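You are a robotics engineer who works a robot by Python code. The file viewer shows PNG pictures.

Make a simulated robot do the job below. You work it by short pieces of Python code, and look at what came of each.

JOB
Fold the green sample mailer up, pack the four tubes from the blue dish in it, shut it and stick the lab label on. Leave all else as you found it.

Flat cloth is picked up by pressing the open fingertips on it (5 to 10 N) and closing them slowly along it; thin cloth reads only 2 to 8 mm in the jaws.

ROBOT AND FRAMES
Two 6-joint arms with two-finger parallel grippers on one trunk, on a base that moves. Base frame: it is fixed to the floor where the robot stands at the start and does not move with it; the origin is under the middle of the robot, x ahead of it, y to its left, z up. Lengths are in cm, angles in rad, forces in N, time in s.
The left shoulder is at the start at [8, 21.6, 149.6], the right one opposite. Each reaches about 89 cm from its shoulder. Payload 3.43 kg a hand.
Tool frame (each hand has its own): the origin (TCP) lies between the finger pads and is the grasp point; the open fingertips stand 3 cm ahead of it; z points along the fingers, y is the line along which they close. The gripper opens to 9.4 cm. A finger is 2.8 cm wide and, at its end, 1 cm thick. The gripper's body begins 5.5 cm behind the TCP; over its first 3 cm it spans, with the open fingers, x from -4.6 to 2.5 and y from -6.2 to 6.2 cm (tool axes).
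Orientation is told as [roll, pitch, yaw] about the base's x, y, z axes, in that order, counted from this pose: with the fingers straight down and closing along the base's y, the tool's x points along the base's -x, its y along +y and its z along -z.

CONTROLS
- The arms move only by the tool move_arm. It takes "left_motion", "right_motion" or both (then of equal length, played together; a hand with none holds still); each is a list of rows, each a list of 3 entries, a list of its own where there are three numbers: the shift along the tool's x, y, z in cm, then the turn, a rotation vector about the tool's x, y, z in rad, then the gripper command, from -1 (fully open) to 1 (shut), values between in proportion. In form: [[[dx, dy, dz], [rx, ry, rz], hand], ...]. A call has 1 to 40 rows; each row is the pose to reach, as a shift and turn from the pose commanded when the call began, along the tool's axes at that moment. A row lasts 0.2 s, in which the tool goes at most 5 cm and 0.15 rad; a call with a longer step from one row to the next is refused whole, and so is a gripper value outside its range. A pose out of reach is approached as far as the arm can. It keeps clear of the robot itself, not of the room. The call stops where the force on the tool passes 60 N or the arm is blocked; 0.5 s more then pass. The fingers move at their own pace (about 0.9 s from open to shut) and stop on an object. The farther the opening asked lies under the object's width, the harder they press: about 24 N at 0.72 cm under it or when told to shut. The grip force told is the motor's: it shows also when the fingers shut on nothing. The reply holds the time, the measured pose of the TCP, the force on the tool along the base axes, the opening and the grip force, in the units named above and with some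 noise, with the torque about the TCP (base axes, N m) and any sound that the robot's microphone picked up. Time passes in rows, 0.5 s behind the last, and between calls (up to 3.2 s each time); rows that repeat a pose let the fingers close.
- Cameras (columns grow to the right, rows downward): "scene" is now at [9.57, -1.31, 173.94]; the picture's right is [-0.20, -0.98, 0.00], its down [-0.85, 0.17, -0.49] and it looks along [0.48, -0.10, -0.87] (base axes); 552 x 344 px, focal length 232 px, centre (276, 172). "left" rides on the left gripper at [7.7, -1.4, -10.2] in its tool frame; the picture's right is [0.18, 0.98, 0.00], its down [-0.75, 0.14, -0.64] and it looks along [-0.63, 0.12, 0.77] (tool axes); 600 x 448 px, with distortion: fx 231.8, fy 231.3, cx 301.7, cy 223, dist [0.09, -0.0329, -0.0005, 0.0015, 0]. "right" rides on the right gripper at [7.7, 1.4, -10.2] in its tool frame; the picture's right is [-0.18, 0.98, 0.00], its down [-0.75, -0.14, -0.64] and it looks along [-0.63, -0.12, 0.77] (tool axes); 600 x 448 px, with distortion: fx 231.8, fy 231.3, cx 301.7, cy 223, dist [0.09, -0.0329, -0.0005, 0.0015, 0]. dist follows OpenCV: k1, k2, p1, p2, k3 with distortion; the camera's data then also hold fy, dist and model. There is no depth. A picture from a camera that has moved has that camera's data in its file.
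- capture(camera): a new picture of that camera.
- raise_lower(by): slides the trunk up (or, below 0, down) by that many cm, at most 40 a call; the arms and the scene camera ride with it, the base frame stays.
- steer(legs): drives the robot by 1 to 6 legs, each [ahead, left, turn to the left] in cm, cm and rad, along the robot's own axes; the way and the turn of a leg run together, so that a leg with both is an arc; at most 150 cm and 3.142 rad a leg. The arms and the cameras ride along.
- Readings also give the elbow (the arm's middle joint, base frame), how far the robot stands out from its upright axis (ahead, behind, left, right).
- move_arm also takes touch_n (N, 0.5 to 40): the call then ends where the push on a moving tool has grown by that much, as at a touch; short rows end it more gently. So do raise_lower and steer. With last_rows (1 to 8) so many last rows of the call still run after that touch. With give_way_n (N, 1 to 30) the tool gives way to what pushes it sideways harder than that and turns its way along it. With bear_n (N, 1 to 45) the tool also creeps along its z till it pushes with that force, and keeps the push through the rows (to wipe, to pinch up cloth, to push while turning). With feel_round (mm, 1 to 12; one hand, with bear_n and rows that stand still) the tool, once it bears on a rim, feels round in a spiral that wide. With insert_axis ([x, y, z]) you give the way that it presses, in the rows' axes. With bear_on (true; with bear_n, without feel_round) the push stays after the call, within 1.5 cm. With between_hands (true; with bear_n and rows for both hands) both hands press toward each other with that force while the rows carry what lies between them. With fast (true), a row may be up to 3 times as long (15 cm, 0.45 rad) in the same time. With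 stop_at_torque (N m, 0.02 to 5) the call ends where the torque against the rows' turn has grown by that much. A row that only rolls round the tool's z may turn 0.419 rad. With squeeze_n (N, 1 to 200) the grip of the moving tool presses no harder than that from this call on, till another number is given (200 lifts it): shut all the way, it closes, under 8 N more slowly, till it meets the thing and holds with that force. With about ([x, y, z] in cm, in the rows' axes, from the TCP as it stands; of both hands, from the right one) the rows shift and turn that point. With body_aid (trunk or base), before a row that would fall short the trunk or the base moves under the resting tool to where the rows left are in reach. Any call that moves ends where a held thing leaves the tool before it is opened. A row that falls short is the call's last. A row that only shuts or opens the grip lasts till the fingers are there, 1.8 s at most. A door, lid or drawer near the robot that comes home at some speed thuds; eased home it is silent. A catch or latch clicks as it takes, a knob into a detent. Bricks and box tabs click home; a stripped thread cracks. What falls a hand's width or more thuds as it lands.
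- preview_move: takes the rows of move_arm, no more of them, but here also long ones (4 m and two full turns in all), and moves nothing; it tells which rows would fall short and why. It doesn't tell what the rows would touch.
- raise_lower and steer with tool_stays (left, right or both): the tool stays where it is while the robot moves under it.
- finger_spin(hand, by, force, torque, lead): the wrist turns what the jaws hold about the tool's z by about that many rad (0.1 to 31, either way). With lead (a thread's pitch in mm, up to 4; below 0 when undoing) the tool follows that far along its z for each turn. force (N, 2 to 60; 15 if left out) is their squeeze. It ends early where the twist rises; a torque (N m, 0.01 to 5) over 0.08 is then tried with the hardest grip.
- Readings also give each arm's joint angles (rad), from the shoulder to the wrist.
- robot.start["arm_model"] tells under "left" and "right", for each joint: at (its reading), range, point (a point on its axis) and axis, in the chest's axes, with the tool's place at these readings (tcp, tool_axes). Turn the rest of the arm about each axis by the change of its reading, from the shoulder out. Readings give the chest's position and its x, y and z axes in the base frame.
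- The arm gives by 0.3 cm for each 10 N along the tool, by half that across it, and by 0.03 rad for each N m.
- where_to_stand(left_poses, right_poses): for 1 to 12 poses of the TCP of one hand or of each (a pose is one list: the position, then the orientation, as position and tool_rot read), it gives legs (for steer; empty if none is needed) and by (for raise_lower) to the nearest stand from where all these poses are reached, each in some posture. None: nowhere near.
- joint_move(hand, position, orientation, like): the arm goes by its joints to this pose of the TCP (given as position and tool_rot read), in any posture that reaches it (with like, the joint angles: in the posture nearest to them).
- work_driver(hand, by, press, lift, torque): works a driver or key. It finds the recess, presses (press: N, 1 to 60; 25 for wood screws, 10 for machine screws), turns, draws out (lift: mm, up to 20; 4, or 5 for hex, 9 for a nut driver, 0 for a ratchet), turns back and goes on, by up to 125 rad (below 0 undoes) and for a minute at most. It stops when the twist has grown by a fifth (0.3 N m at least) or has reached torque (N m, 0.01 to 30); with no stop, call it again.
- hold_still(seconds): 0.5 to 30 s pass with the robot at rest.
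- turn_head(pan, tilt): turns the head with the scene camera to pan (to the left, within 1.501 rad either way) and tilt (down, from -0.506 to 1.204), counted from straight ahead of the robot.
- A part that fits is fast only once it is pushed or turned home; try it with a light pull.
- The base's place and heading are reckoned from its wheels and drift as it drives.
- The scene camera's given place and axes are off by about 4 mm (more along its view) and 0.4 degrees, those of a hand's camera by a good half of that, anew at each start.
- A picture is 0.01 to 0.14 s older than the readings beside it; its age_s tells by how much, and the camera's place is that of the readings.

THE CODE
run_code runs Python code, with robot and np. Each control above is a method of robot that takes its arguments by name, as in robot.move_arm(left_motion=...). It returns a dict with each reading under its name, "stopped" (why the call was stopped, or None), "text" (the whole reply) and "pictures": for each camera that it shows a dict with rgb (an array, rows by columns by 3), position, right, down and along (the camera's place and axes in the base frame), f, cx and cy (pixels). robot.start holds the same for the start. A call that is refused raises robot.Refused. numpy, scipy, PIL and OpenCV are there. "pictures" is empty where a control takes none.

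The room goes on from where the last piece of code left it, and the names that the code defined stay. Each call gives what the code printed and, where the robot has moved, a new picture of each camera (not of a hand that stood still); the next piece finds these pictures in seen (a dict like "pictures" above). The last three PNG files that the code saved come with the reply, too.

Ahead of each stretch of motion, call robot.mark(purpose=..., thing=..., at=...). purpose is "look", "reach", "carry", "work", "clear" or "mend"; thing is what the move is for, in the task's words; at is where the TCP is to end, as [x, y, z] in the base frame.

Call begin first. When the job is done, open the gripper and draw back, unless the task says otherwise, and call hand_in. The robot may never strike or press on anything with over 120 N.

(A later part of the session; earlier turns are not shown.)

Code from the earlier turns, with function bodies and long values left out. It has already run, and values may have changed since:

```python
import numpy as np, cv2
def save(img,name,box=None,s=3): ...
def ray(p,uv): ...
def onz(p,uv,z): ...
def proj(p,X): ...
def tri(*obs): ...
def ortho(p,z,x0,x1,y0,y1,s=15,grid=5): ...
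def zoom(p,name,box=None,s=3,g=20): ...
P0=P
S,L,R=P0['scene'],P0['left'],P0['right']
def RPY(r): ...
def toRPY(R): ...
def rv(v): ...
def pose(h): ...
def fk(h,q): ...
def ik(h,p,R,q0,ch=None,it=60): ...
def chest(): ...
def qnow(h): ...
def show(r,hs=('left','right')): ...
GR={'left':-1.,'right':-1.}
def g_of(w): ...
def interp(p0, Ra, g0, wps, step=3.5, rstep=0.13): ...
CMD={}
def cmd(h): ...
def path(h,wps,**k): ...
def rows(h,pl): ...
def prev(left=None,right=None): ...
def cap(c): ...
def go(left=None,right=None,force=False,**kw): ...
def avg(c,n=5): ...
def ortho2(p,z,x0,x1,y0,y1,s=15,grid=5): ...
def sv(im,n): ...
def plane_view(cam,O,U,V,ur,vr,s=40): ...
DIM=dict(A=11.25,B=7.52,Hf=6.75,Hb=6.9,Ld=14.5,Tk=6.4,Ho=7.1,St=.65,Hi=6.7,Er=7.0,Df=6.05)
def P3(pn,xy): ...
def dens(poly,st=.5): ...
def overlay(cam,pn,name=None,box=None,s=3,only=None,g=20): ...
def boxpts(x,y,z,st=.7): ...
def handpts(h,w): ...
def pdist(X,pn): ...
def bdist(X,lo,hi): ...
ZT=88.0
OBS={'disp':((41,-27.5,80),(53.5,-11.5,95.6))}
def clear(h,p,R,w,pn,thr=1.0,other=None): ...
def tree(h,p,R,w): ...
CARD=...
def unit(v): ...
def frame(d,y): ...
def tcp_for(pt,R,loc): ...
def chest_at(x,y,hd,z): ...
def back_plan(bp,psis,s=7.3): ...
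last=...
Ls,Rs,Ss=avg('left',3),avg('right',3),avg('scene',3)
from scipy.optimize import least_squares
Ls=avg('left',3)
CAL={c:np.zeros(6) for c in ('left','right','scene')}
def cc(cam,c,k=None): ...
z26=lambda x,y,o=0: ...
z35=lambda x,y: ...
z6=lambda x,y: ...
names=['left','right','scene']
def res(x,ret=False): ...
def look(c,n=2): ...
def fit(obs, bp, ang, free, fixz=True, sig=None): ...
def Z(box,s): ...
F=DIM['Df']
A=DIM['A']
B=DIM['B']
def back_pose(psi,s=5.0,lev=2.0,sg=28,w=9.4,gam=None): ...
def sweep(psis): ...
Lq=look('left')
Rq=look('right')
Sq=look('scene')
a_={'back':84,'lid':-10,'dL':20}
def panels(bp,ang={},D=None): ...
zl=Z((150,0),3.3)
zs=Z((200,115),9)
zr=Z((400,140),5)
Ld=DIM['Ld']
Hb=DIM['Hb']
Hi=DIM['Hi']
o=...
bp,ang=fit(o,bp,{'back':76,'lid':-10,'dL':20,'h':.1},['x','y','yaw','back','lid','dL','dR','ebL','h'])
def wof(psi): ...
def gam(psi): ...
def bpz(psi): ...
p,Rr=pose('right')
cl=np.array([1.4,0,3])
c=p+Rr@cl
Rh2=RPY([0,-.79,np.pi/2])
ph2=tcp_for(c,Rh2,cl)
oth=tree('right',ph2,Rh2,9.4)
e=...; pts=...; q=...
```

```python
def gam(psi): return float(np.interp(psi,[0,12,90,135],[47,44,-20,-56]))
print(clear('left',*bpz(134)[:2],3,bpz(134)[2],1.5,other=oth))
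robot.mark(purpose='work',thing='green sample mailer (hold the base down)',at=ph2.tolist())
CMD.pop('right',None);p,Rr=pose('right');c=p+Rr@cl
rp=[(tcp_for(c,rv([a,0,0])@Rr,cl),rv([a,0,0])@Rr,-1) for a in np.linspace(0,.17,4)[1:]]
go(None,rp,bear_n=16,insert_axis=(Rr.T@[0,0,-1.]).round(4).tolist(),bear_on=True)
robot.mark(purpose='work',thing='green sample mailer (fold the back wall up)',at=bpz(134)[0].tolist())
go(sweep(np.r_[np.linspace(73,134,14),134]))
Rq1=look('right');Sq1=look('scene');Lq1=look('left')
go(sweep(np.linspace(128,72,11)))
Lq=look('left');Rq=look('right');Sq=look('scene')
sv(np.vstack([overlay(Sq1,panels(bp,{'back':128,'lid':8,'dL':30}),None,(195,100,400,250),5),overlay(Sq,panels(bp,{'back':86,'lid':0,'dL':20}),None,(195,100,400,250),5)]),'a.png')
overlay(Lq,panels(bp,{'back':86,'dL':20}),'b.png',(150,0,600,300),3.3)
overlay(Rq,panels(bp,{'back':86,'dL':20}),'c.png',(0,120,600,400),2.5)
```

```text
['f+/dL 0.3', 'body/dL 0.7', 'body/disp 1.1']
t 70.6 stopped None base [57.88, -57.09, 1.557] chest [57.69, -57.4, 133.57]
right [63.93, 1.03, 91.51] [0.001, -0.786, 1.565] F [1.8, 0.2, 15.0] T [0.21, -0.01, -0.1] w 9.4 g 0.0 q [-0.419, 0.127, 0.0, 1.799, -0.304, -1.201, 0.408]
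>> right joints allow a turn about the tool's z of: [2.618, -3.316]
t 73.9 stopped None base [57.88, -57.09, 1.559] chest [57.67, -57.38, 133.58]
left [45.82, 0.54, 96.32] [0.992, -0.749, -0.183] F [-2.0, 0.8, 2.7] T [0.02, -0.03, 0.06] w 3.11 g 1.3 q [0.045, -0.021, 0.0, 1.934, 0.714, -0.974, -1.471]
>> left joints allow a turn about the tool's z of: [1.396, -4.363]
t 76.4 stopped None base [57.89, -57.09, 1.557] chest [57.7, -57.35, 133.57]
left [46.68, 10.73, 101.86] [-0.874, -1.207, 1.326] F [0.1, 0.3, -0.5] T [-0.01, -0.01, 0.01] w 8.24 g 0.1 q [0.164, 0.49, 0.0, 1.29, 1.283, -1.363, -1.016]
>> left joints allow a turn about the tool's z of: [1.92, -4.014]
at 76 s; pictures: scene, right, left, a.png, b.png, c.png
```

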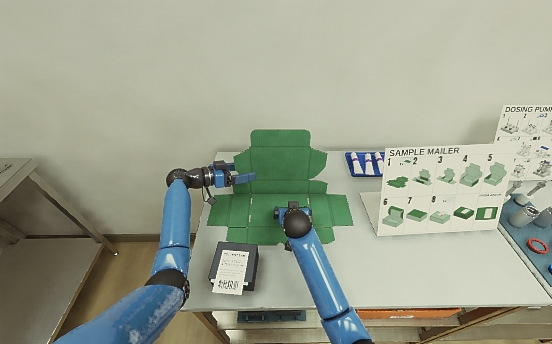

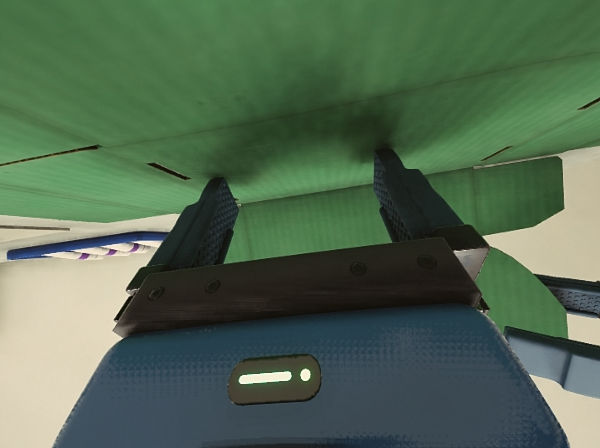

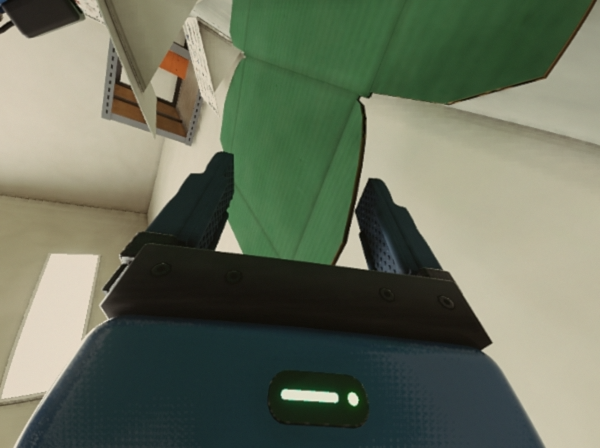

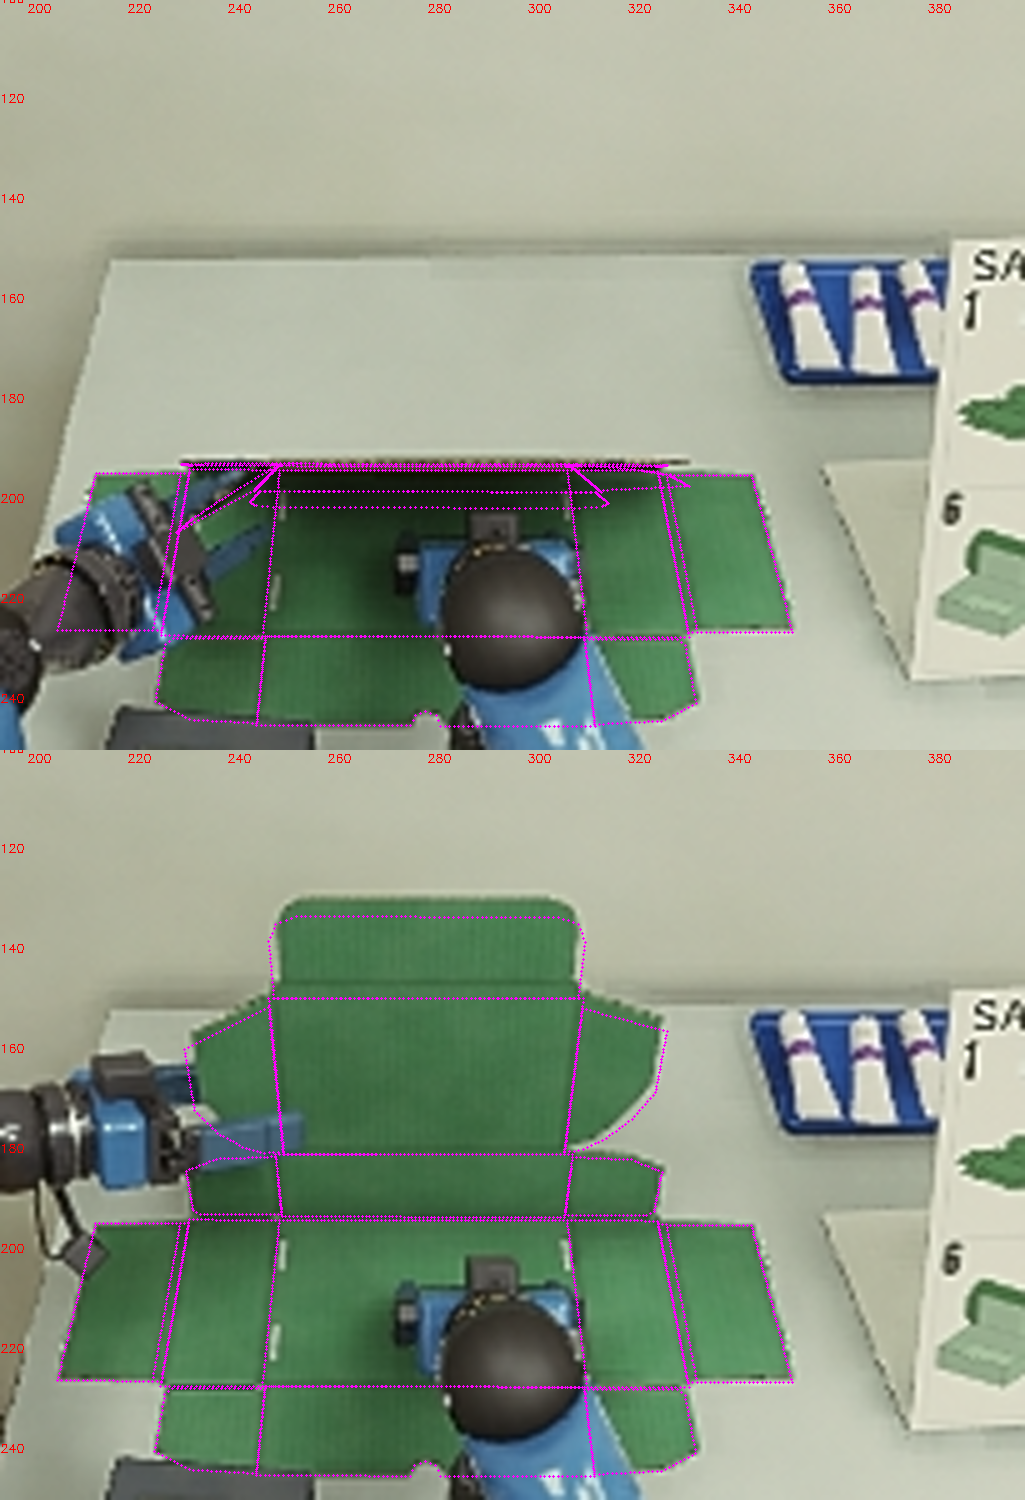

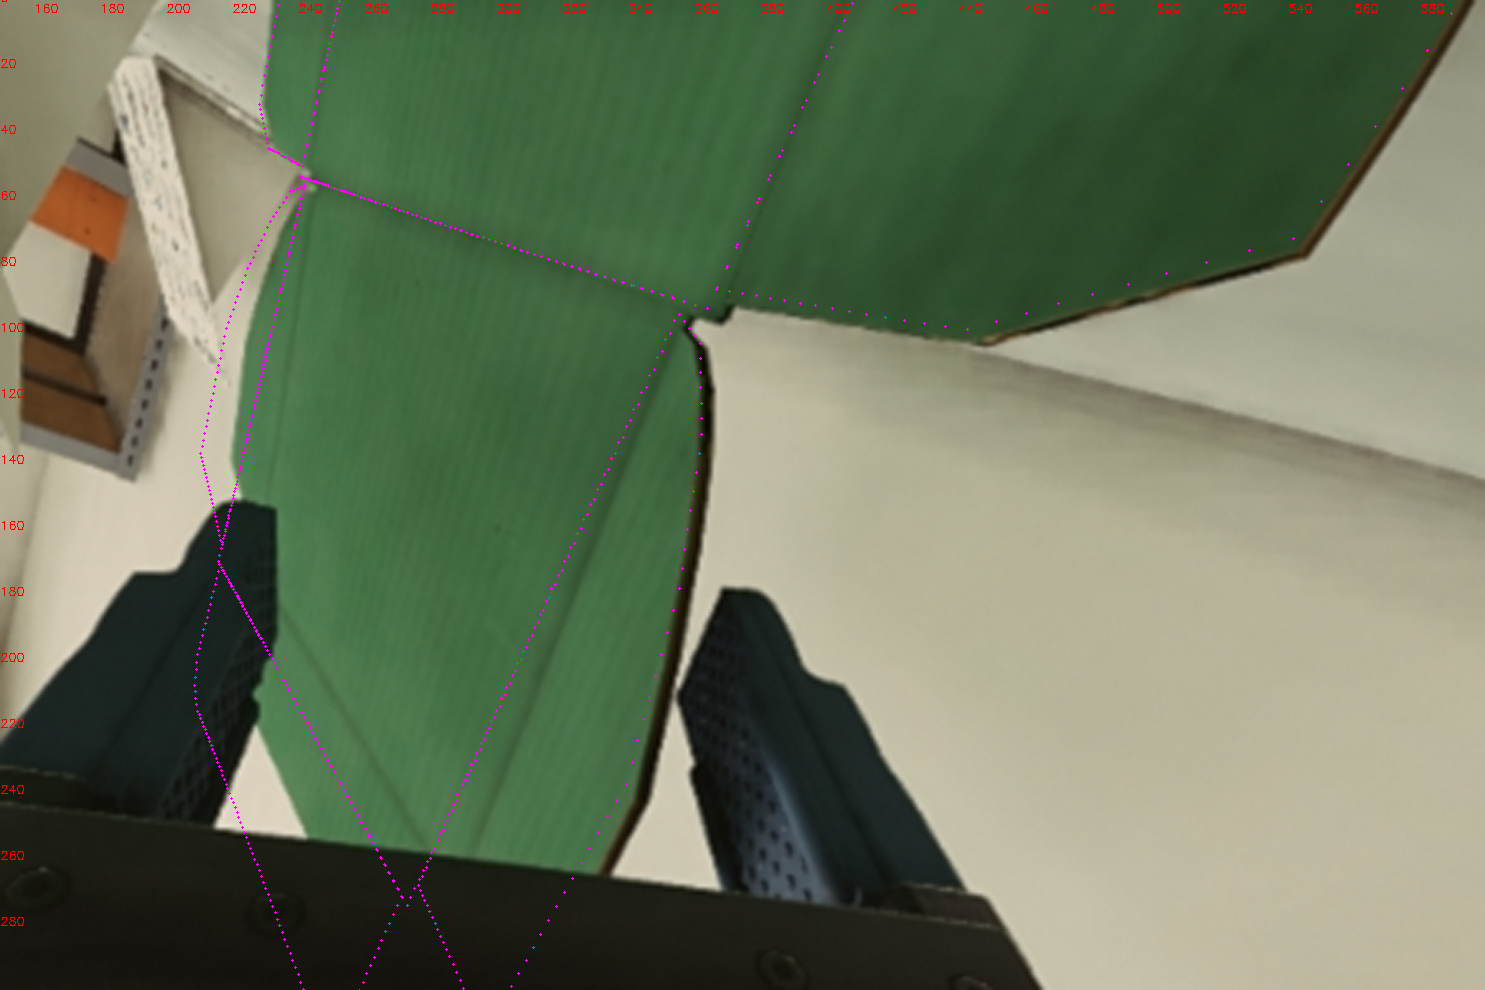

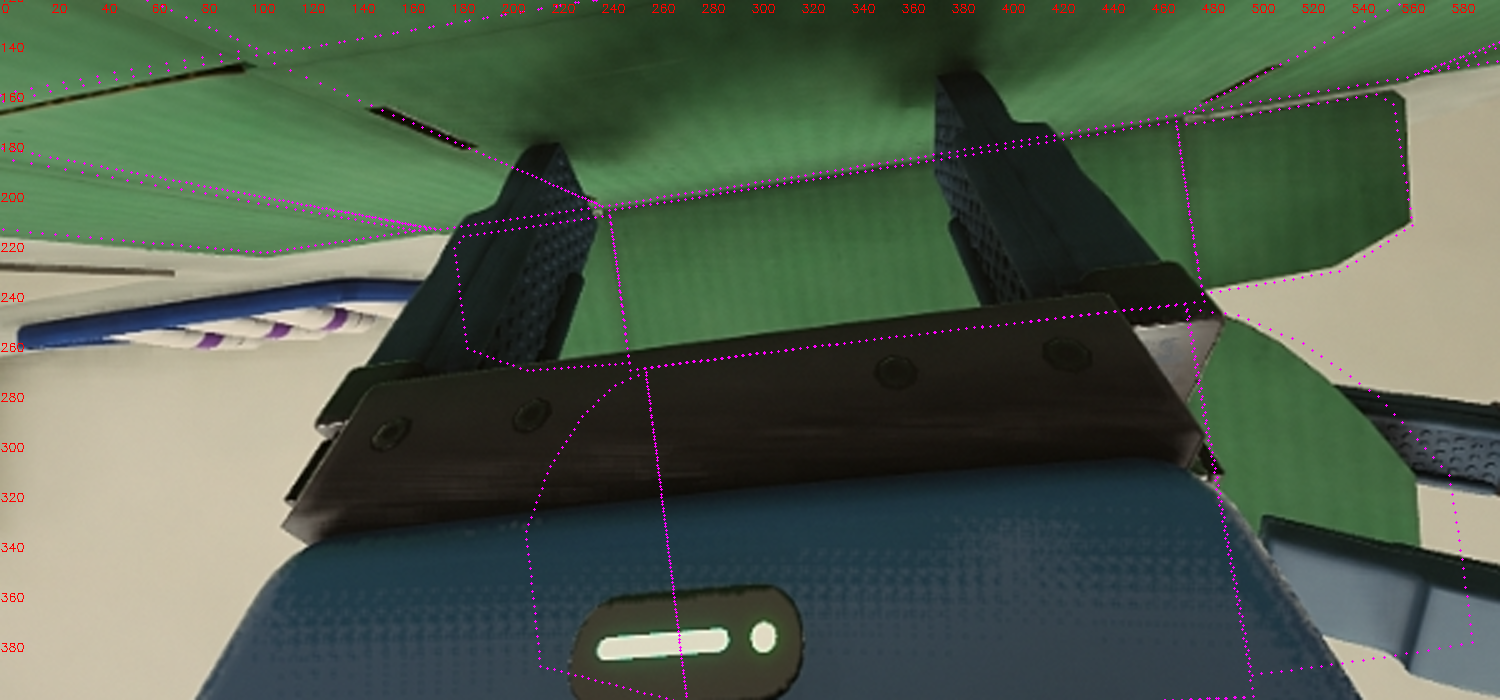

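```python
zl=Z((150,0),3.3);zr=Z((0,120),2.5);zs=Z((195,100),5)
o=[(Lq,'back',(-A+.2,Hb),zl(723,320)),(Lq,'ebL',(6.35,4.5),zl(985,343)),(Lq,'ebL',(5.05,7),zl(1303,255)),(Lq,'lid',(A-.85,0),zl(314,187)),(Lq,'dR',(-11.7,F),zl(233,462)),(Lq,'dL',(6.2,F),zl(640,793)),
(Rq,'ebL',(6.35,4.5),zr(1335,267)),(Rq,'ebL',(5.05,7),zr(1411,222)),(Rq,'ebL',(.65,7),zr(1405,99)),(Rq,'base',(-A,B+.1),zr(1185,117)),(Rq,'base',(A,-B),zr(247,66)),
(Sq,'dR',(-11.7,F),zs(663,1018-750)),(Sq,'dL',(11.7,F),zs(192,1033-750)),(Sq,'iR',(B-.4,Hi),zs(793,1383-750)),(Sq,'iR',(-B+.4,Hi),zs(753,1230-750)),(Sq,'iL',(-B+.4,Hi),zs(61,1381-750))]
bp,ang=fit(o,bp,{'back':84,'lid':-3,'dL':20},['x','y','yaw','back','lid','dL','dR','ebL'])
def BW(u,v,z=0): return P3(panels(bp)['base'],(u,v,z))
def Rb(): return rv([0,0,bp[3]])
def check(pn,left=None,right=None,thr=.8,skip=('table',),verbose=True):
    d={h:list(pl) for h,pl in (('left',left),('right',right)) if pl}
    n=max(len(v) for v in d.values())
    for v in d.values(): v+=[v[-1]]*(n-len(v))
    q={h:qnow(h) for h in d};W=lambda g:(1-g)*4.7
    for i in range(n):
        cur={h:(d[h][i] if h in d else (*pose(h),g_of(last[h+'_width']))) for h in ('left','right')}
        for h in d:
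            oh='left' if h=='right' else 'right';p_,R_,g=cur[h];pn_=pn[i] if isinstance(pn,list) else pn
            c=clear(h,p_,R_,W(g),pn_,thr,other=tree(oh,cur[oh][0],cur[oh][1],W(cur[oh][2])))
            q[h],e,pts=ik(h,p_,R_,q[h])
            arm=np.r_[np.linspace(pts[1],pts[2],8),np.linspace(pts[2],pts[4],8)]
            on=(arm[:,0]>26)&(arm[:,1]>-33)
            if on.any() and arm[on,2].min()<ZT+7: c.append('arm/table %.1f'%(arm[on,2].min()-ZT))
            for k,(lo,hi) in OBS.items():
                if bdist(arm,lo,hi).min()<6.5:c.append('arm/%s %.1f'%(k,bdist(arm,lo,hi).min()))
            if pdist(arm,CARD).min()<7:c.append('arm/card %.1f'%pdist(arm,CARD).min())
            if e>.1:c.append('IK %.1f'%e)
            if c:print(i,h,p_.round(1),c)
    print('n',n,{h:q[h].round(2) for h in q})
CMD.clear();pn=panels(bp,ang)
Rhold=Rb()@rv([0,.38,0])@RPY([0,0,np.pi]);phold=tcp_for(BW(4.4,1.6),Rhold,(1.4,0,3))
Rfw=Rb()@rv([.075,0,0])@RPY([0,0,0]);wf=6.0;locf=np.array([0,-wf/2,3])
pfw=tcp_for(BW(-2.7,-B-DIM['Hf']-.5,-.2),Rfw,locf)
p,Rr=pose('left');pr,Rq_=pose('right')
lp=path('left',[(p-6.5*Rr[:,2]+[0,-.5,0],Rr,g_of(8.2),3),(np.array([45,-3,104.]),rv([0,-.7,0])@RPY([0,0,.1]),g_of(7),6),(pfw+[-1,0,6],Rfw,g_of(wf),6),(pfw+[0,0,2],Rfw,g_of(wf),2)])
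rp=path('right',[(pr+[0,-.5,2.5],Rq_,g_of(8),2),(phold+[0,-1.5,3.5],Rhold,g_of(3.5),13),(phold+[0,0,1],Rhold,g_of(3.5),2)])
check(pn,lp,rp);prev(lp,rp)
```

```text
fit [60.079  4.373 88.218 -0.018  0.     0.   ] {'back': 81.3, 'lid': -5.2, 'dL': 27.9, 'dR': 10.2, 'ebL': 1.0} res [1.3 2.4 4.2 1.7 0.1 0.6 1.1 1.1 1.5 1.5 5.  0.4 0.3 0.1 0.9 0.8]
8 left [ 44.4  -1.5 103.9] ['IK 1.1']
9 left [ 45.  -3. 104.] ['IK 4.0']
10 left [ 46.9  -3.8 102.9] ['IK 4.5']
11 left [ 48.7  -4.5 101.7] ['IK 5.0']
12 left [ 50.6  -5.3 100.6] ['IK 5.2']
13 left [52.4 -6.  99.5] ['f-/disp 1.5', 'IK 5.3']
14 left [54.3 -6.8 98.4] ['f-/disp 0.8', 'IK 5.2']
15 left [56.2 -7.6 97.2] ['f-/disp 1.2', 'body/otherhand 2.2', 'IK 4.9']
15 right [64.3  5.1 93.8] ['body/otherhand 2.2']
16 left [56.7 -7.6 95.2] ['f-/disp 1.7', 'body/otherhand 2.0', 'IK 2.8']
16 right [64.3  5.9 92.5] ['body/otherhand 2.0']
17 left [57.2 -7.6 93.2] ['body/otherhand 1.6', 'IK 0.9']
17 right [64.3  5.9 92.5] ['body/otherhand 1.6']
n 18 {'left': array([-0.47,  0.35,  1.75, -0.04, -2.01, -1.12]), 'right': array([-0.15,  0.63,  1.21,  0.38, -1.77, -1.33])}
18 rows: left hand would fall short: row 9, 10, 11, 12, 13, 14, 15, 16, 17, 18 (row 9: joint 5 at its end (1 is at the shoulder); short by 0.4 cm and 0.035 rad; no clear posture reaches the last pose from here; it does with the base -10.0 cm ahead and 0.0 to the left; it does with the tool turned by [0.367, -0.367, -0.035] rad about the base axes; with body_aid the robot looks for a place from which the rows are in reach)
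at 76 s; pictures: scene
```

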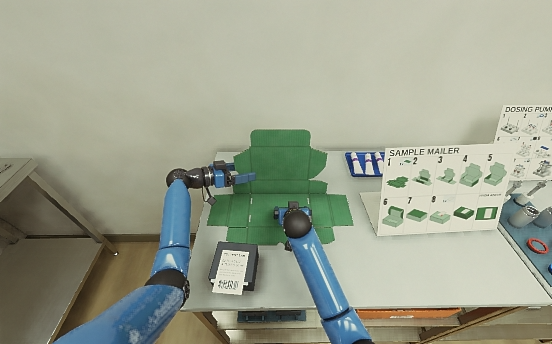

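```python
p,Rr=pose('left');pr,Rq_=pose('right')
robot.mark(purpose='clear',thing='green sample mailer (lid flap)',at=(p-6.5*Rr[:,2]).tolist())
lp=path('left',[(p-6.8*Rr[:,2]+[0,-.6,0],Rr,g_of(8.2),3)])
rp=path('right',[(pr+[0,-.5,1.5],Rq_,-1,3)])
check(pn,lp,rp);go(lp,rp,quiet=True)
robot.mark(purpose='reach',thing='green sample mailer (front wall)',at=pfw.tolist())
last=robot.raise_lower(by=8);CMD.clear();show(last)
lp=path('left',[(np.array([49,-4,105.]),rv([.45,0,0])@rv([0,-.5,0])@RPY([0,0,0]),g_of(7),8),(pfw+[-.3,0,6.5],rv([.1,0,0])@Rfw,g_of(wf),5),(pfw+[0,0,2],Rfw,g_of(wf),3)])
rp=path('right',[(phold+[0,-1.5,3.5],Rhold,g_of(3.5),13),(phold+[0,0,1],Rhold,g_of(3.5),3)])
check(pn,lp,rp);prev(lp,rp)
```

```text
0 right [63.9  0.9 92. ] ['f+/base 0.7', 'f-/base 0.7']
n 3 {'left': array([ 0.29,  0.44,  1.42,  1.31, -1.51, -0.97]), 'right': array([-0.42,  0.13,  1.85, -0.3 , -1.25,  0.4 ])}
!! right off by [ 0.    0.04 -1.01]
t 79.7 stopped None base [57.89, -57.09, 1.557] chest [57.72, -57.15, 141.68]
left [40.76, 7.34, 111.31] [-0.867, -1.208, 1.321] F [-0.4, -0.3, -0.2] T [-0.02, 0.01, 0.0] w 8.24 g 0.0 q [0.293, 0.431, 0.0, 1.435, 1.307, -1.506, -0.967]
right [63.85, 0.55, 99.89] [0.002, -0.768, 1.568] F [0.8, -0.6, 0.7] T [0.0, -0.02, 0.01] w 9.4 g 0.2 q [-0.422, 0.124, 0.0, 1.831, -0.297, -1.243, 0.401]
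12 left [55.3 -6.9 99.2] ['f-/disp 1.4']
13 left [56.9 -7.6 97.7] ['body/otherhand 2.0']
13 right [64.3  4.9 94.2] ['body/otherhand 2.0']
14 left [57.  -7.6 96.2] ['body/otherhand 1.9']
14 right [64.3  5.4 93.4] ['body/otherhand 1.9']
15 left [57.1 -7.6 94.7] ['body/otherhand 2.0']
15 right [64.3  5.9 92.5] ['body/otherhand 2.0']
16 left [57.2 -7.6 93.2] ['body/otherhand 1.6']
16 right [64.3  5.9 92.5] ['body/otherhand 1.6']
n 17 {'left': array([-0.47,  0.28,  1.59, -0.03, -1.8 , -1.11]), 'right': array([-0.15,  0.61,  0.99,  0.38, -1.55, -1.42])}
17 rows: every row is in reach
at 80 s; pictures: scene, right, left
```

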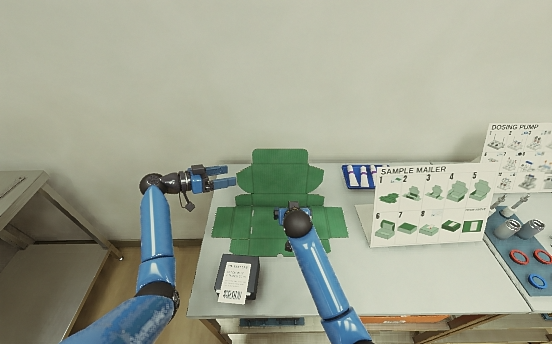

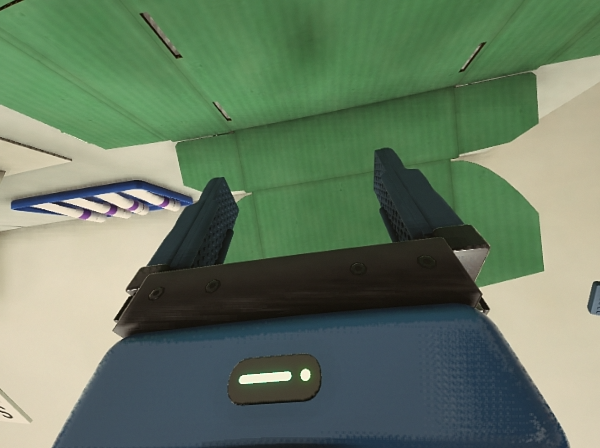

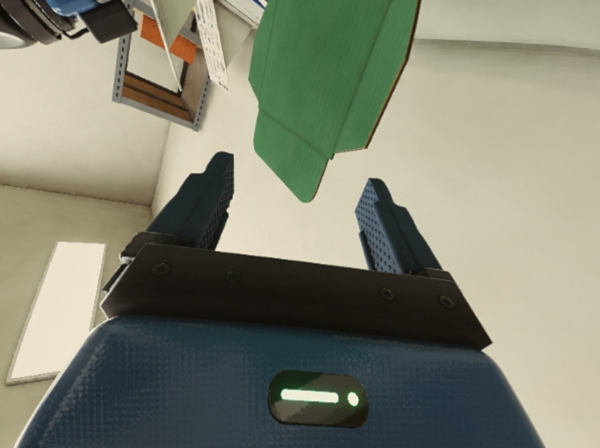

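```python
Lq=look('left');Rq=look('right');Sq=look('scene')
a_=dict(ang,back=83,lid=-5,dR=2,dL=22)
overlay(Rq,panels(bp,a_),'a.png',(80,0,600,320),3)
overlay(Lq,panels(bp,a_),'b.png',(200,0,460,220),4)
```

```text
at 80 s; pictures: a.png, b.png
```

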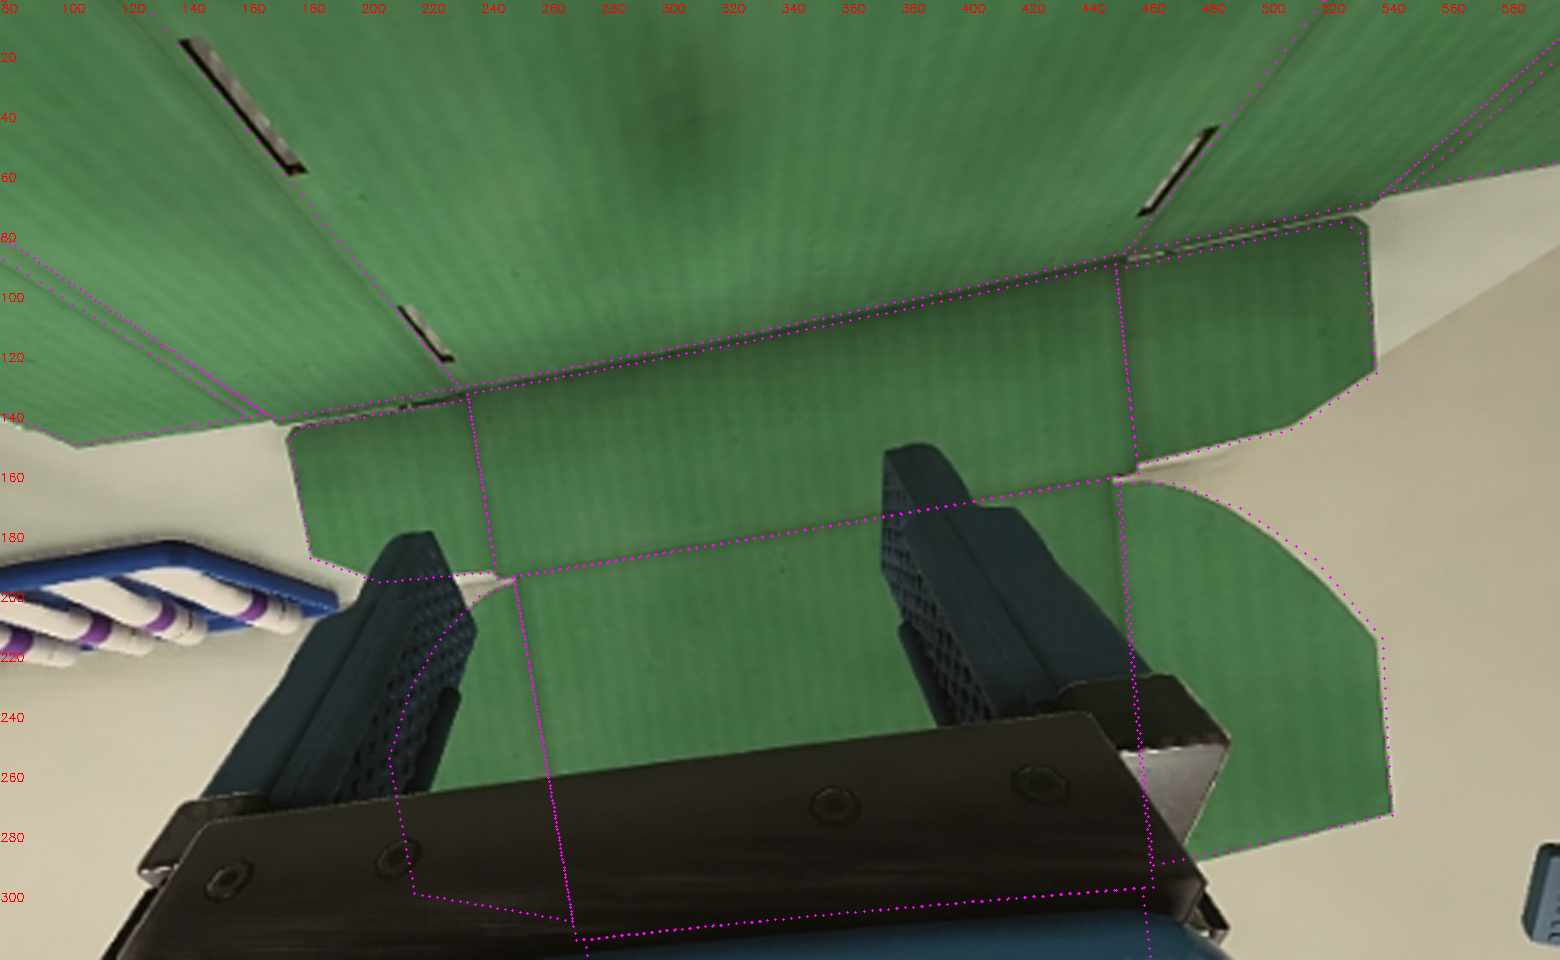

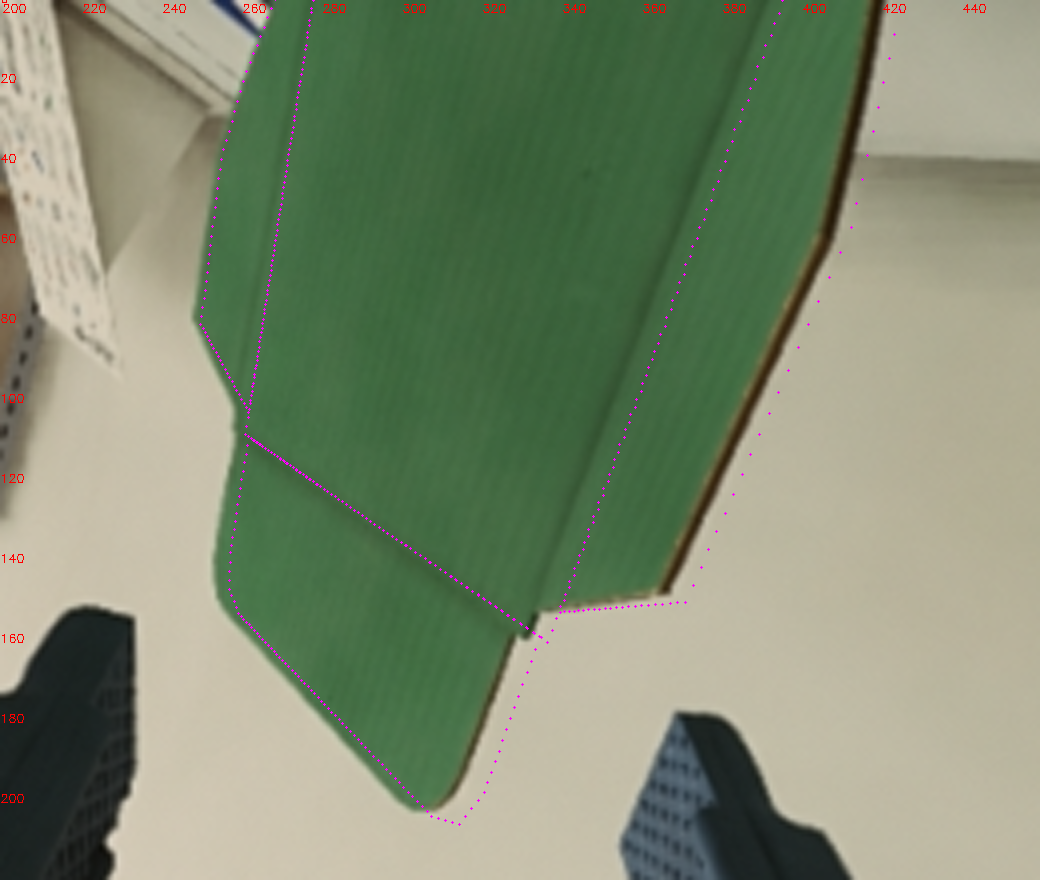

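```python
ang=dict(back=83.5,lid=-4.5,dR=2,dL=22)
import inspect
_pan=panels
def panels(bp,ang={},D=None):
    D=D or DIM;A,B=D['A'],D['B'];out={};h=ang.get('h',D['h'])
    Rb_=rv([0,0,bp[3]]);
    if len(bp)>4: Rb_=Rb_@rv([bp[4],bp[5],0])
    out['base']=(Rb_,np.array(bp[:3],float),np.array([[-A,-B],[A,-B],[A,B],[-A,B]]))
    def add(n,par,o,th,poly):
        Rp,tp,_=out[par];Rn=Rp@rv([0,0,th])@rv([np.radians(ang.get(n,0)),0,0])
        out[n]=(Rn,tp+Rp@np.array([o[0],o[1],h])-Rn[:,2]*h,np.array(poly,float))
    a=A-D['ea']
    add('front','base',(0,-B),np.pi,[[-a,0],[a,0],[a,D['Hf']],[1,D['Hf']],[.7,D['Hf']-.75],[0,D['Hf']-1.05],[-.7,D['Hf']-.75],[-1,D['Hf']],[-a,D['Hf']]])
    add('back','base',(0,B),0,[[-a,0],[a,0],[a,D['Hb']],[-a,D['Hb']]])
    l=D['l']
    add('lid','back',(0,D['Hb']),0,[[-l,0],[l,0],[l,D['Ld']],[-l,D['Ld']]])
    k=D['k'];T=D['Tk']
    add('tuck','lid',(0,D['Ld']),0,[[-k,0],[k,0],[k,T-1.9],[k-.55,T-.55],[k-1.9,T],[-k+1.9,T],[-k+.55,T-.55],[-k,T-1.9]])
    for s,n in((1,'R'),(-1,'L')):
        E=D['Er'];F=D['Df']
        ear=np.array([[.15,0],[6.6,0],[6.35,E-2.5],[5.05,E],[.6,E],[.15,E-.5]])
        add('eb'+n,'back',(s*a,0),-s*np.pi/2,ear*[-s,1])
        add('ef'+n,'front',(-s*a,0),s*np.pi/2,ear*[s,1])
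        add('d'+n,'lid',(s*l,0),-s*np.pi/2,np.array([[.2,0],[.55,1.4],[1.7,3],[3.6,4.65],[6.2,F],[11.7,F],[13.7,0]])*[-s,1])
        add('o'+n,'base',(s*A,0),-s*np.pi/2,[[-B,0],[B,0],[B,D['Ho']],[-B,D['Ho']]])
        b=B-.4
        add('s'+n,'o'+n,(0,D['Ho']),0,[[-b,0],[b,0],[b,D['St']],[-b,D['St']]])
        add('i'+n,'s'+n,(0,D['St']),0,[[-b,0],[b,0],[b,D['Hi']],[-b,D['Hi']]])
    return out
DIM.update(l=A-.97,k=A-1.3,Df=6.08);F=DIM['Df'];pn=panels(bp,ang)
phold=tcp_for(BW(4.9,1.7),Rhold,(1.4,0,3));pfw=tcp_for(BW(-2.7,-B-DIM['Hf']-.55,-.2),Rfw,locf)
lp=path('left',[(np.array([49,-3.5,105.5]),rv([.45,0,0])@rv([0,-.5,0])@RPY([0,0,0]),g_of(7),8),(pfw+[-.2,.3,7.5],rv([.1,0,0])@Rfw,g_of(wf),5),(pfw+[0,0,2],Rfw,g_of(wf),3)])
rp=path('right',[(phold+[0,-1.5,3.5],Rhold,g_of(3.5),13),(phold+[0,0,.4],Rhold,g_of(3.5),3)])
go(lp,rp)
def press(h,n,rows_=4,**k):
    CMD.pop(h,None);p,Rr=pose(h)
    return go(**{h:[(p,Rr,GR[h])]*rows_},bear_n=n,insert_axis=(Rr.T@[0,0,-1.]).round(4).tolist(),bear_on=True,**k)
robot.mark(purpose='work',thing='green sample mailer (hold the base down)',at=phold.tolist())
press('right',25,5)
Lq=look('left');Rq=look('right')
overlay(Lq,pn,'a.png',(0,0,600,300),2.6);overlay(Rq,pn,'b.png',(0,0,600,300),2.6)
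```

```text
t 83.7 stopped None base [57.89, -57.09, 1.557] chest [57.74, -57.16, 141.69]
left [57.13, -7.62, 93.36] [0.069, 0.001, -0.016] F [0.9, 0.3, -0.3] T [0.01, -0.03, 0.0] w 5.98 g 0.0 q [-0.468, 0.279, 0.0, 1.597, -0.031, -1.813, -1.114]
right [65.05, 5.99, 91.99] [-0.002, -0.379, 3.124] F [-0.6, -0.7, 0.1] T [0.03, -0.01, 0.0] w 3.48 g 0.1 q [-0.138, 0.614, 0.0, 0.972, 0.377, -1.531, -1.433]
>> left joints allow a turn about the tool's z of: [1.745, -4.014]
>> right joints allow a turn about the tool's z of: [4.363, -1.571]
t 84.8 stopped None base [57.89, -57.1, 1.557] chest [57.65, -57.67, 141.82]
right [65.03, 5.96, 91.48] [-0.003, -0.381, 3.124] F [0.9, -6.1, 25.9] T [-0.34, -0.08, -0.02] w 3.48 g 0.1 q [-0.136, 0.632, 0.0, 0.922, 0.38, -1.501, -1.447]
>> right joints allow a turn about the tool's z of: [4.363, -1.396]
at 85 s; pictures: scene, right, left, a.png, b.png
```

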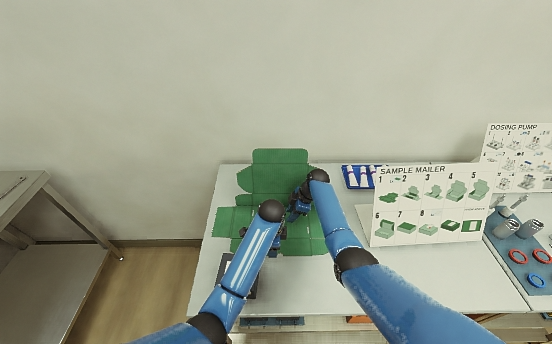

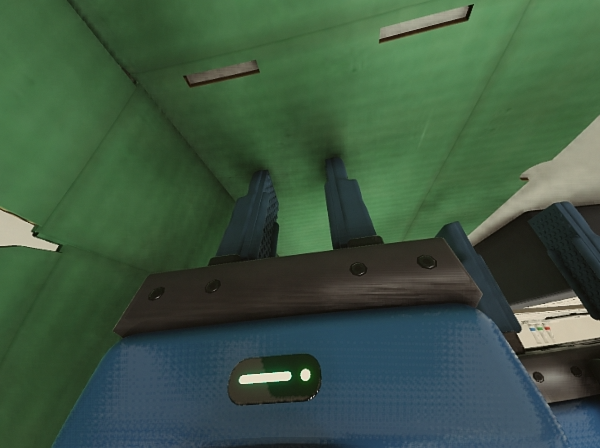

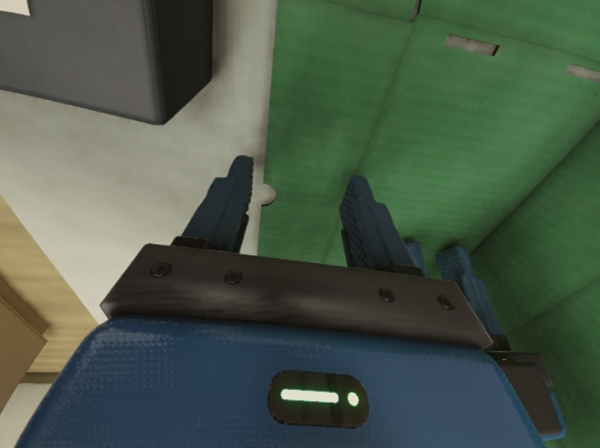

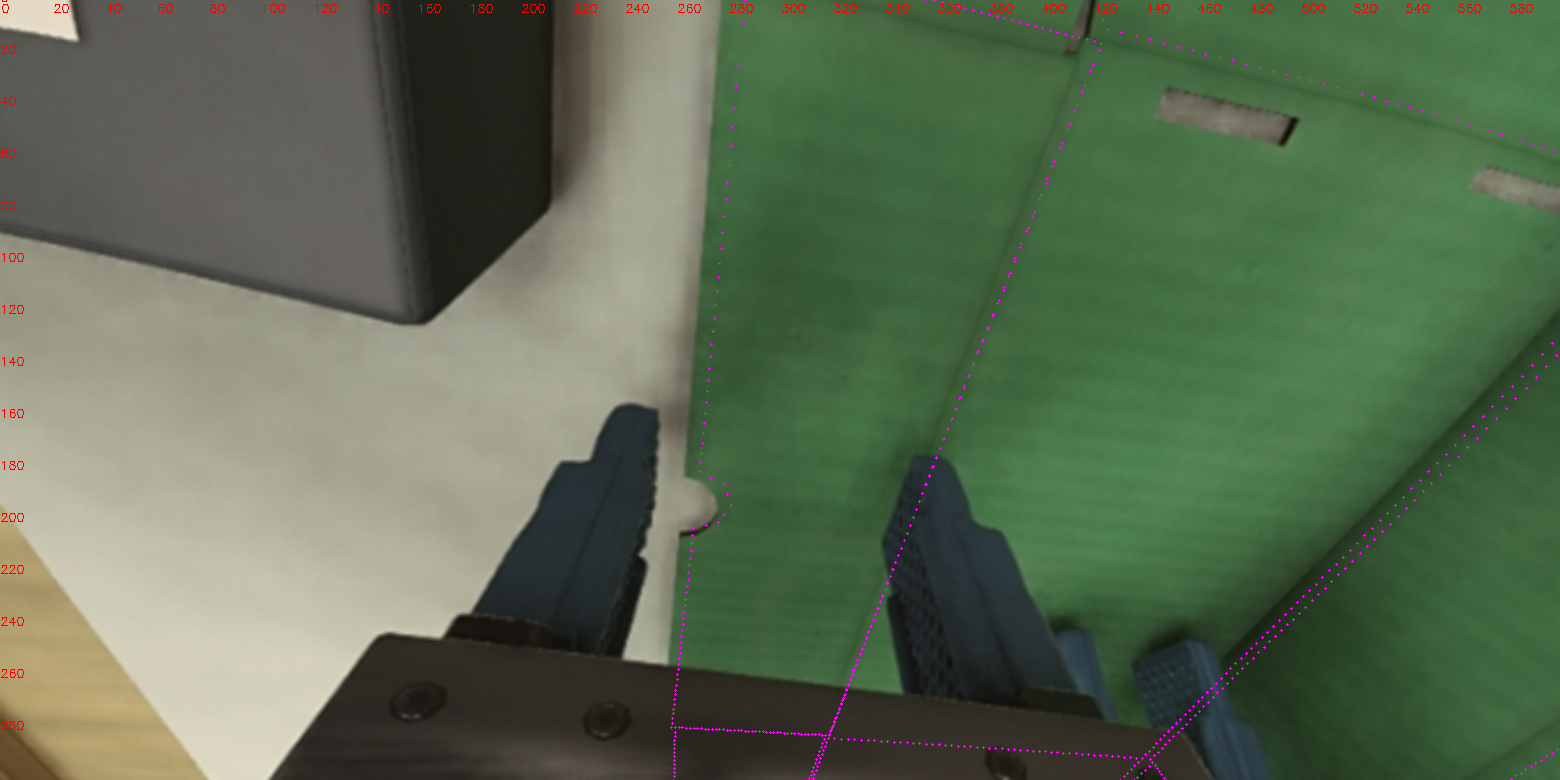

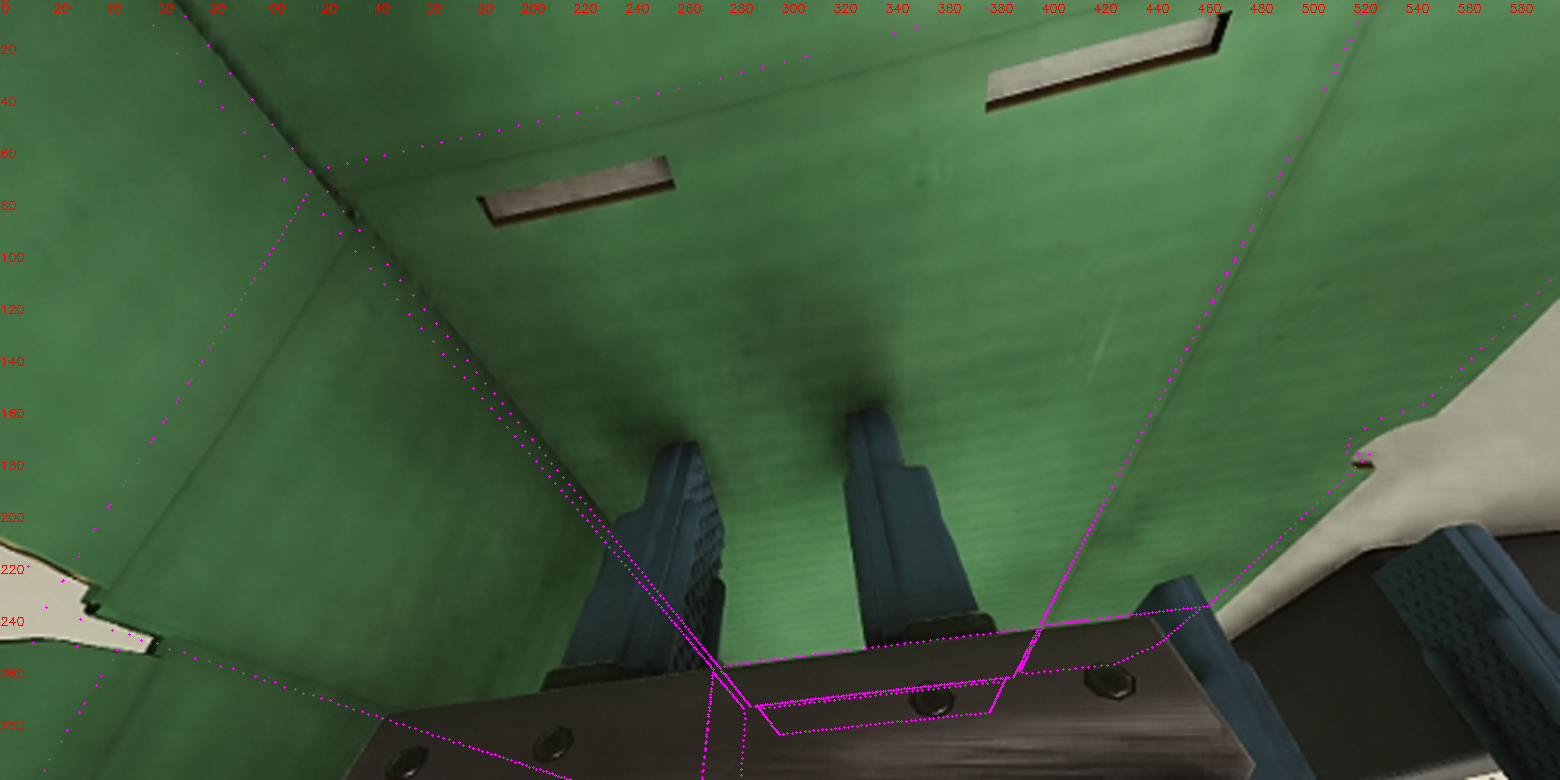

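```python
def uncal(cam,c):
    k=CAL[c];M2=np.stack([cam['right'],cam['down'],cam['along']],1);M=M2@rv(k[3:]).T
    o=dict(cam);o['position']=np.array(cam['position'])-M@k[:3];o['right'],o['down'],o['along']=M.T;return o
Lr,Rr_=uncal(Lq,'left'),uncal(Rq,'right')
# params: A,B,Hf,so,si,v0,v1,Ho,Hi,Du(dust tip),Eu(ear tip),k,sv
G0=dict(A=11.35,B=7.51,Hf=6.75,so=.4,si=.9,v0=2.5,v1=5.5,Ho=7.17,Tot=14.5,Du=16.55,Eu=18.2,k=10.15,s1=20.6,s2=26.1,s3=28.9,nt=1.0)
def sl(su,io,sv_,vv): return lambda g:(su*(g['A']-g[io]),sv_*g[vv])
z3=lambda x,y:(20+x/3-.5,y/3-.5)
ob=[]
def add(cam,c,k,lst,zf): 
    for f_,xy in lst: ob.append((cam,c,k,f_,zf(*xy) if zf else xy))
add(Rr_,'right',2,[(sl(1,'so',1,'v1'),(477,197)),(sl(1,'so',1,'v0'),(667,155)),(sl(1,'si',1,'v0'),(675,187)),(sl(1,'si',1,'v1'),(495,226)),(sl(1,'so',-1,'v0'),(988,74)),(sl(1,'so',-1,'v1'),(1231,11)),(sl(1,'si',-1,'v1'),(1216,52)),(sl(1,'si',-1,'v0'),(986,113)),(lambda g:(g['A'],g['B']),(338,191)),(lambda g:(g['nt'],-g['B']-g['Hf']),(1437,414)),(lambda g:(-g['nt'],-g['B']-g['Hf']),(1376,470))],z26)
add(Lr,'left',2,[(sl(-1,'so',-1,'v1'),(1168,87)),(sl(-1,'so',-1,'v0'),(1298,119)),(sl(-1,'si',-1,'v0'),(1285,146)),(sl(-1,'si',-1,'v1'),(1155,117)),(sl(-1,'so',1,'v0'),(1487,166)),(sl(-1,'si',1,'v0'),(1469,191)),(lambda g:(-g['A'],-g['B']),(1088,37)),(lambda g:(-g['nt'],-g['B']-g['Hf']),(686,477)),(lambda g:(g['nt'],-g['B']-g['Hf']),(679,535))],z26)
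add(Rs,'right',1,[(sl(1,'so',-1,'v1'),(426,232)),(sl(1,'si',-1,'v1'),(443,229)),(sl(1,'si',-1,'v0'),(519,317)),(sl(1,'so',1,'v0'),(587,412)),(sl(1,'si',1,'v1'),(632,447)),(sl(-1,'si',1,'v1'),(1205,340)),(sl(-1,'so',1,'v0'),(1268,275)),(sl(-1,'si',-1,'v0'),(1373,127)),(sl(-1,'so',-1,'v0'),(1393,124)),
 (lambda g:(g['A']+g['Ho'],-g['B']),(40,221)),(lambda g:(g['A']+g['Tot'],g['B']-.4),(322,516)),(lambda g:(-g['Eu'],g['B']+.6),(1390,343)),(lambda g:(g['Du'],g['s2']),(666,587))],z26)
add(L,'left',0,[(sl(-1,'so',-1,'v1'),(426,482)),(sl(-1,'si',-1,'v1'),(427,492)),(sl(-1,'so',1,'v0'),(671,522)),(sl(-1,'si',1,'v0'),(668,531)),(sl(-1,'so',1,'v1'),(757,538)),(sl(-1,'si',1,'v1'),(755,547)),(lambda g:(-g['nt'],-g['B']-g['Hf']),(233,674))],z3)
add(L,'left',0,[(lambda g:(-g['Du'],g['s2']),(485,161.5)),(lambda g:(-g['Du'],g['s1']),(433,153.5)),(lambda g:(-g['k'],g['s3']),(470.5,216)),(lambda g:(-g['A']-g['Ho'],g['B']),(304,105)),(lambda g:(-g['A']-g['Ho'],-g['B']),(110.5,64))],None)
add(P0['right'],'right',0,[(lambda g:(g['A']+g['Tot'],-g['B']+.4),(521,273)),(lambda g:(-g['nt'],-g['B']-g['Hf']),(539.5,143.5)),(lambda g:(g['nt'],-g['B']-g['Hf']),(531,160.7)),(sl(1,'so',-1,'v1'),(571.8,212))],None)
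add(Ls,'left',1,[(lambda g:(-g['Du'],g['s1']),(1302,398)),(lambda g:(-g['Du'],g['s2']),(1213,538)),(lambda g:(-g['k'],g['s3']),(965,534)),(lambda g:(g['k'],g['s3']),(163,334))],z35)
add(S,'scene',0,[(lambda g:(g['A']+g['Tot'],g['B']-.4),(220.5,125.7)),(lambda g:(g['A']+g['Tot'],.4-g['B']),(248.5,121.5)),(lambda g:(-g['A']-g['Tot'],g['B']-.4),(232.5,231.5)),(lambda g:(-g['A']-g['Tot'],.4-g['B']),(268.8,224.5)),(lambda g:(-g['Du'],g['s2']),(180,217.5))],None)
add(Ss,'scene',1,[(lambda g:(g['A']+g['Tot'],.4-g['B']),(949,570)),(lambda g:(g['A']+g['Tot'],g['B']-.4),(897,381)),(lambda g:(0,-g['B']-g['Hf']+1),(517,677)),(lambda g:(g['Du'],g['s2']),(717,187))],z6)
gk=list(G0)
def res(x,ret=False):
    ks={n:x[6*i:6*i+6] for i,n in enumerate(names)};bps=x[18:27].reshape(3,3);z=x[27];g=dict(zip(gk,x[28:]));o=[]
    cams={}
    for cam,c,k,m,uv in ob:
        if id(cam) not in cams: cams[id(cam)]=cc(cam,c,ks[c])
        b=bps[k];X=rv([0,0,b[2]])@np.array([*m(g),0])+[b[0],b[1],z]
        o.append((proj(cams[id(cam)],X)[0]-uv)/(0.6 if c=='scene' else 1.))
    if ret: return np.array(o)
    pr=[ks[n]/np.array(([.25]*3+[.005]*3) if n!='scene' else [.4,.4,.7,.007,.007,.007]) for n in names]
    return np.r_[np.ravel(o),np.ravel(pr),(z-88.24)/.06,(x[28:]-np.array(list(G0.values())))/.3]
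x0=np.r_[np.zeros(18),61.3,2.88,0,60,4.5,0,60,4.3,-.018,88.25,list(G0.values())]
f=least_squares(res,x0,loss='soft_l1');x=f.x
print(x[:18].reshape(3,6).round(4));print(x[18:28].round(4));print({k:round(float(v),2) for k,v in zip(gk,x[28:])});print(np.abs(res(x,True)).max(1).round(1))
```

```text
[[ 0.023  0.058  0.089  0.002 -0.     0.001]
 [ 0.105  0.051 -0.321 -0.01   0.003 -0.002]
 [ 0.101  0.116 -0.125 -0.002  0.002  0.003]]
[61.056  2.981  0.006 59.939  4.127  0.006 60.043  3.983 -0.013 88.216]
{'A': 11.53, 'B': 7.43, 'Hf': 6.9, 'so': 0.44, 'si': 0.89, 'v0': 2.39, 'v1': 5.44, 'Ho': 6.97, 'Tot': 14.34, 'Du': 16.41, 'Eu': 18.13, 'k': 10.04, 's1': 20.62, 's2': 25.99, 's3': 28.88, 'nt': 1.09}
[0.3 0.6 0.2 0.4 1.  0.5 0.3 0.9 0.5 0.9 2.  0.7 1.  0.1 0.1 0.4 0.9 0.1
 1.  0.5 0.7 0.9 0.7 0.5 0.6 1.4 0.5 0.6 0.3 1.9 0.5 0.1 1.4 0.7 0.3 0.6
 0.5 0.8 0.3 0.7 0.1 0.2 0.3 1.2 1.1 1.3 1.1 1.5 0.5 0.7 0.3 0.2 0.6 0.7
 1.2 0.1 1.6 0.1 0.4 0.5 0.5 0.9]
at 85 s; pictures: none, as the robot has not moved
```

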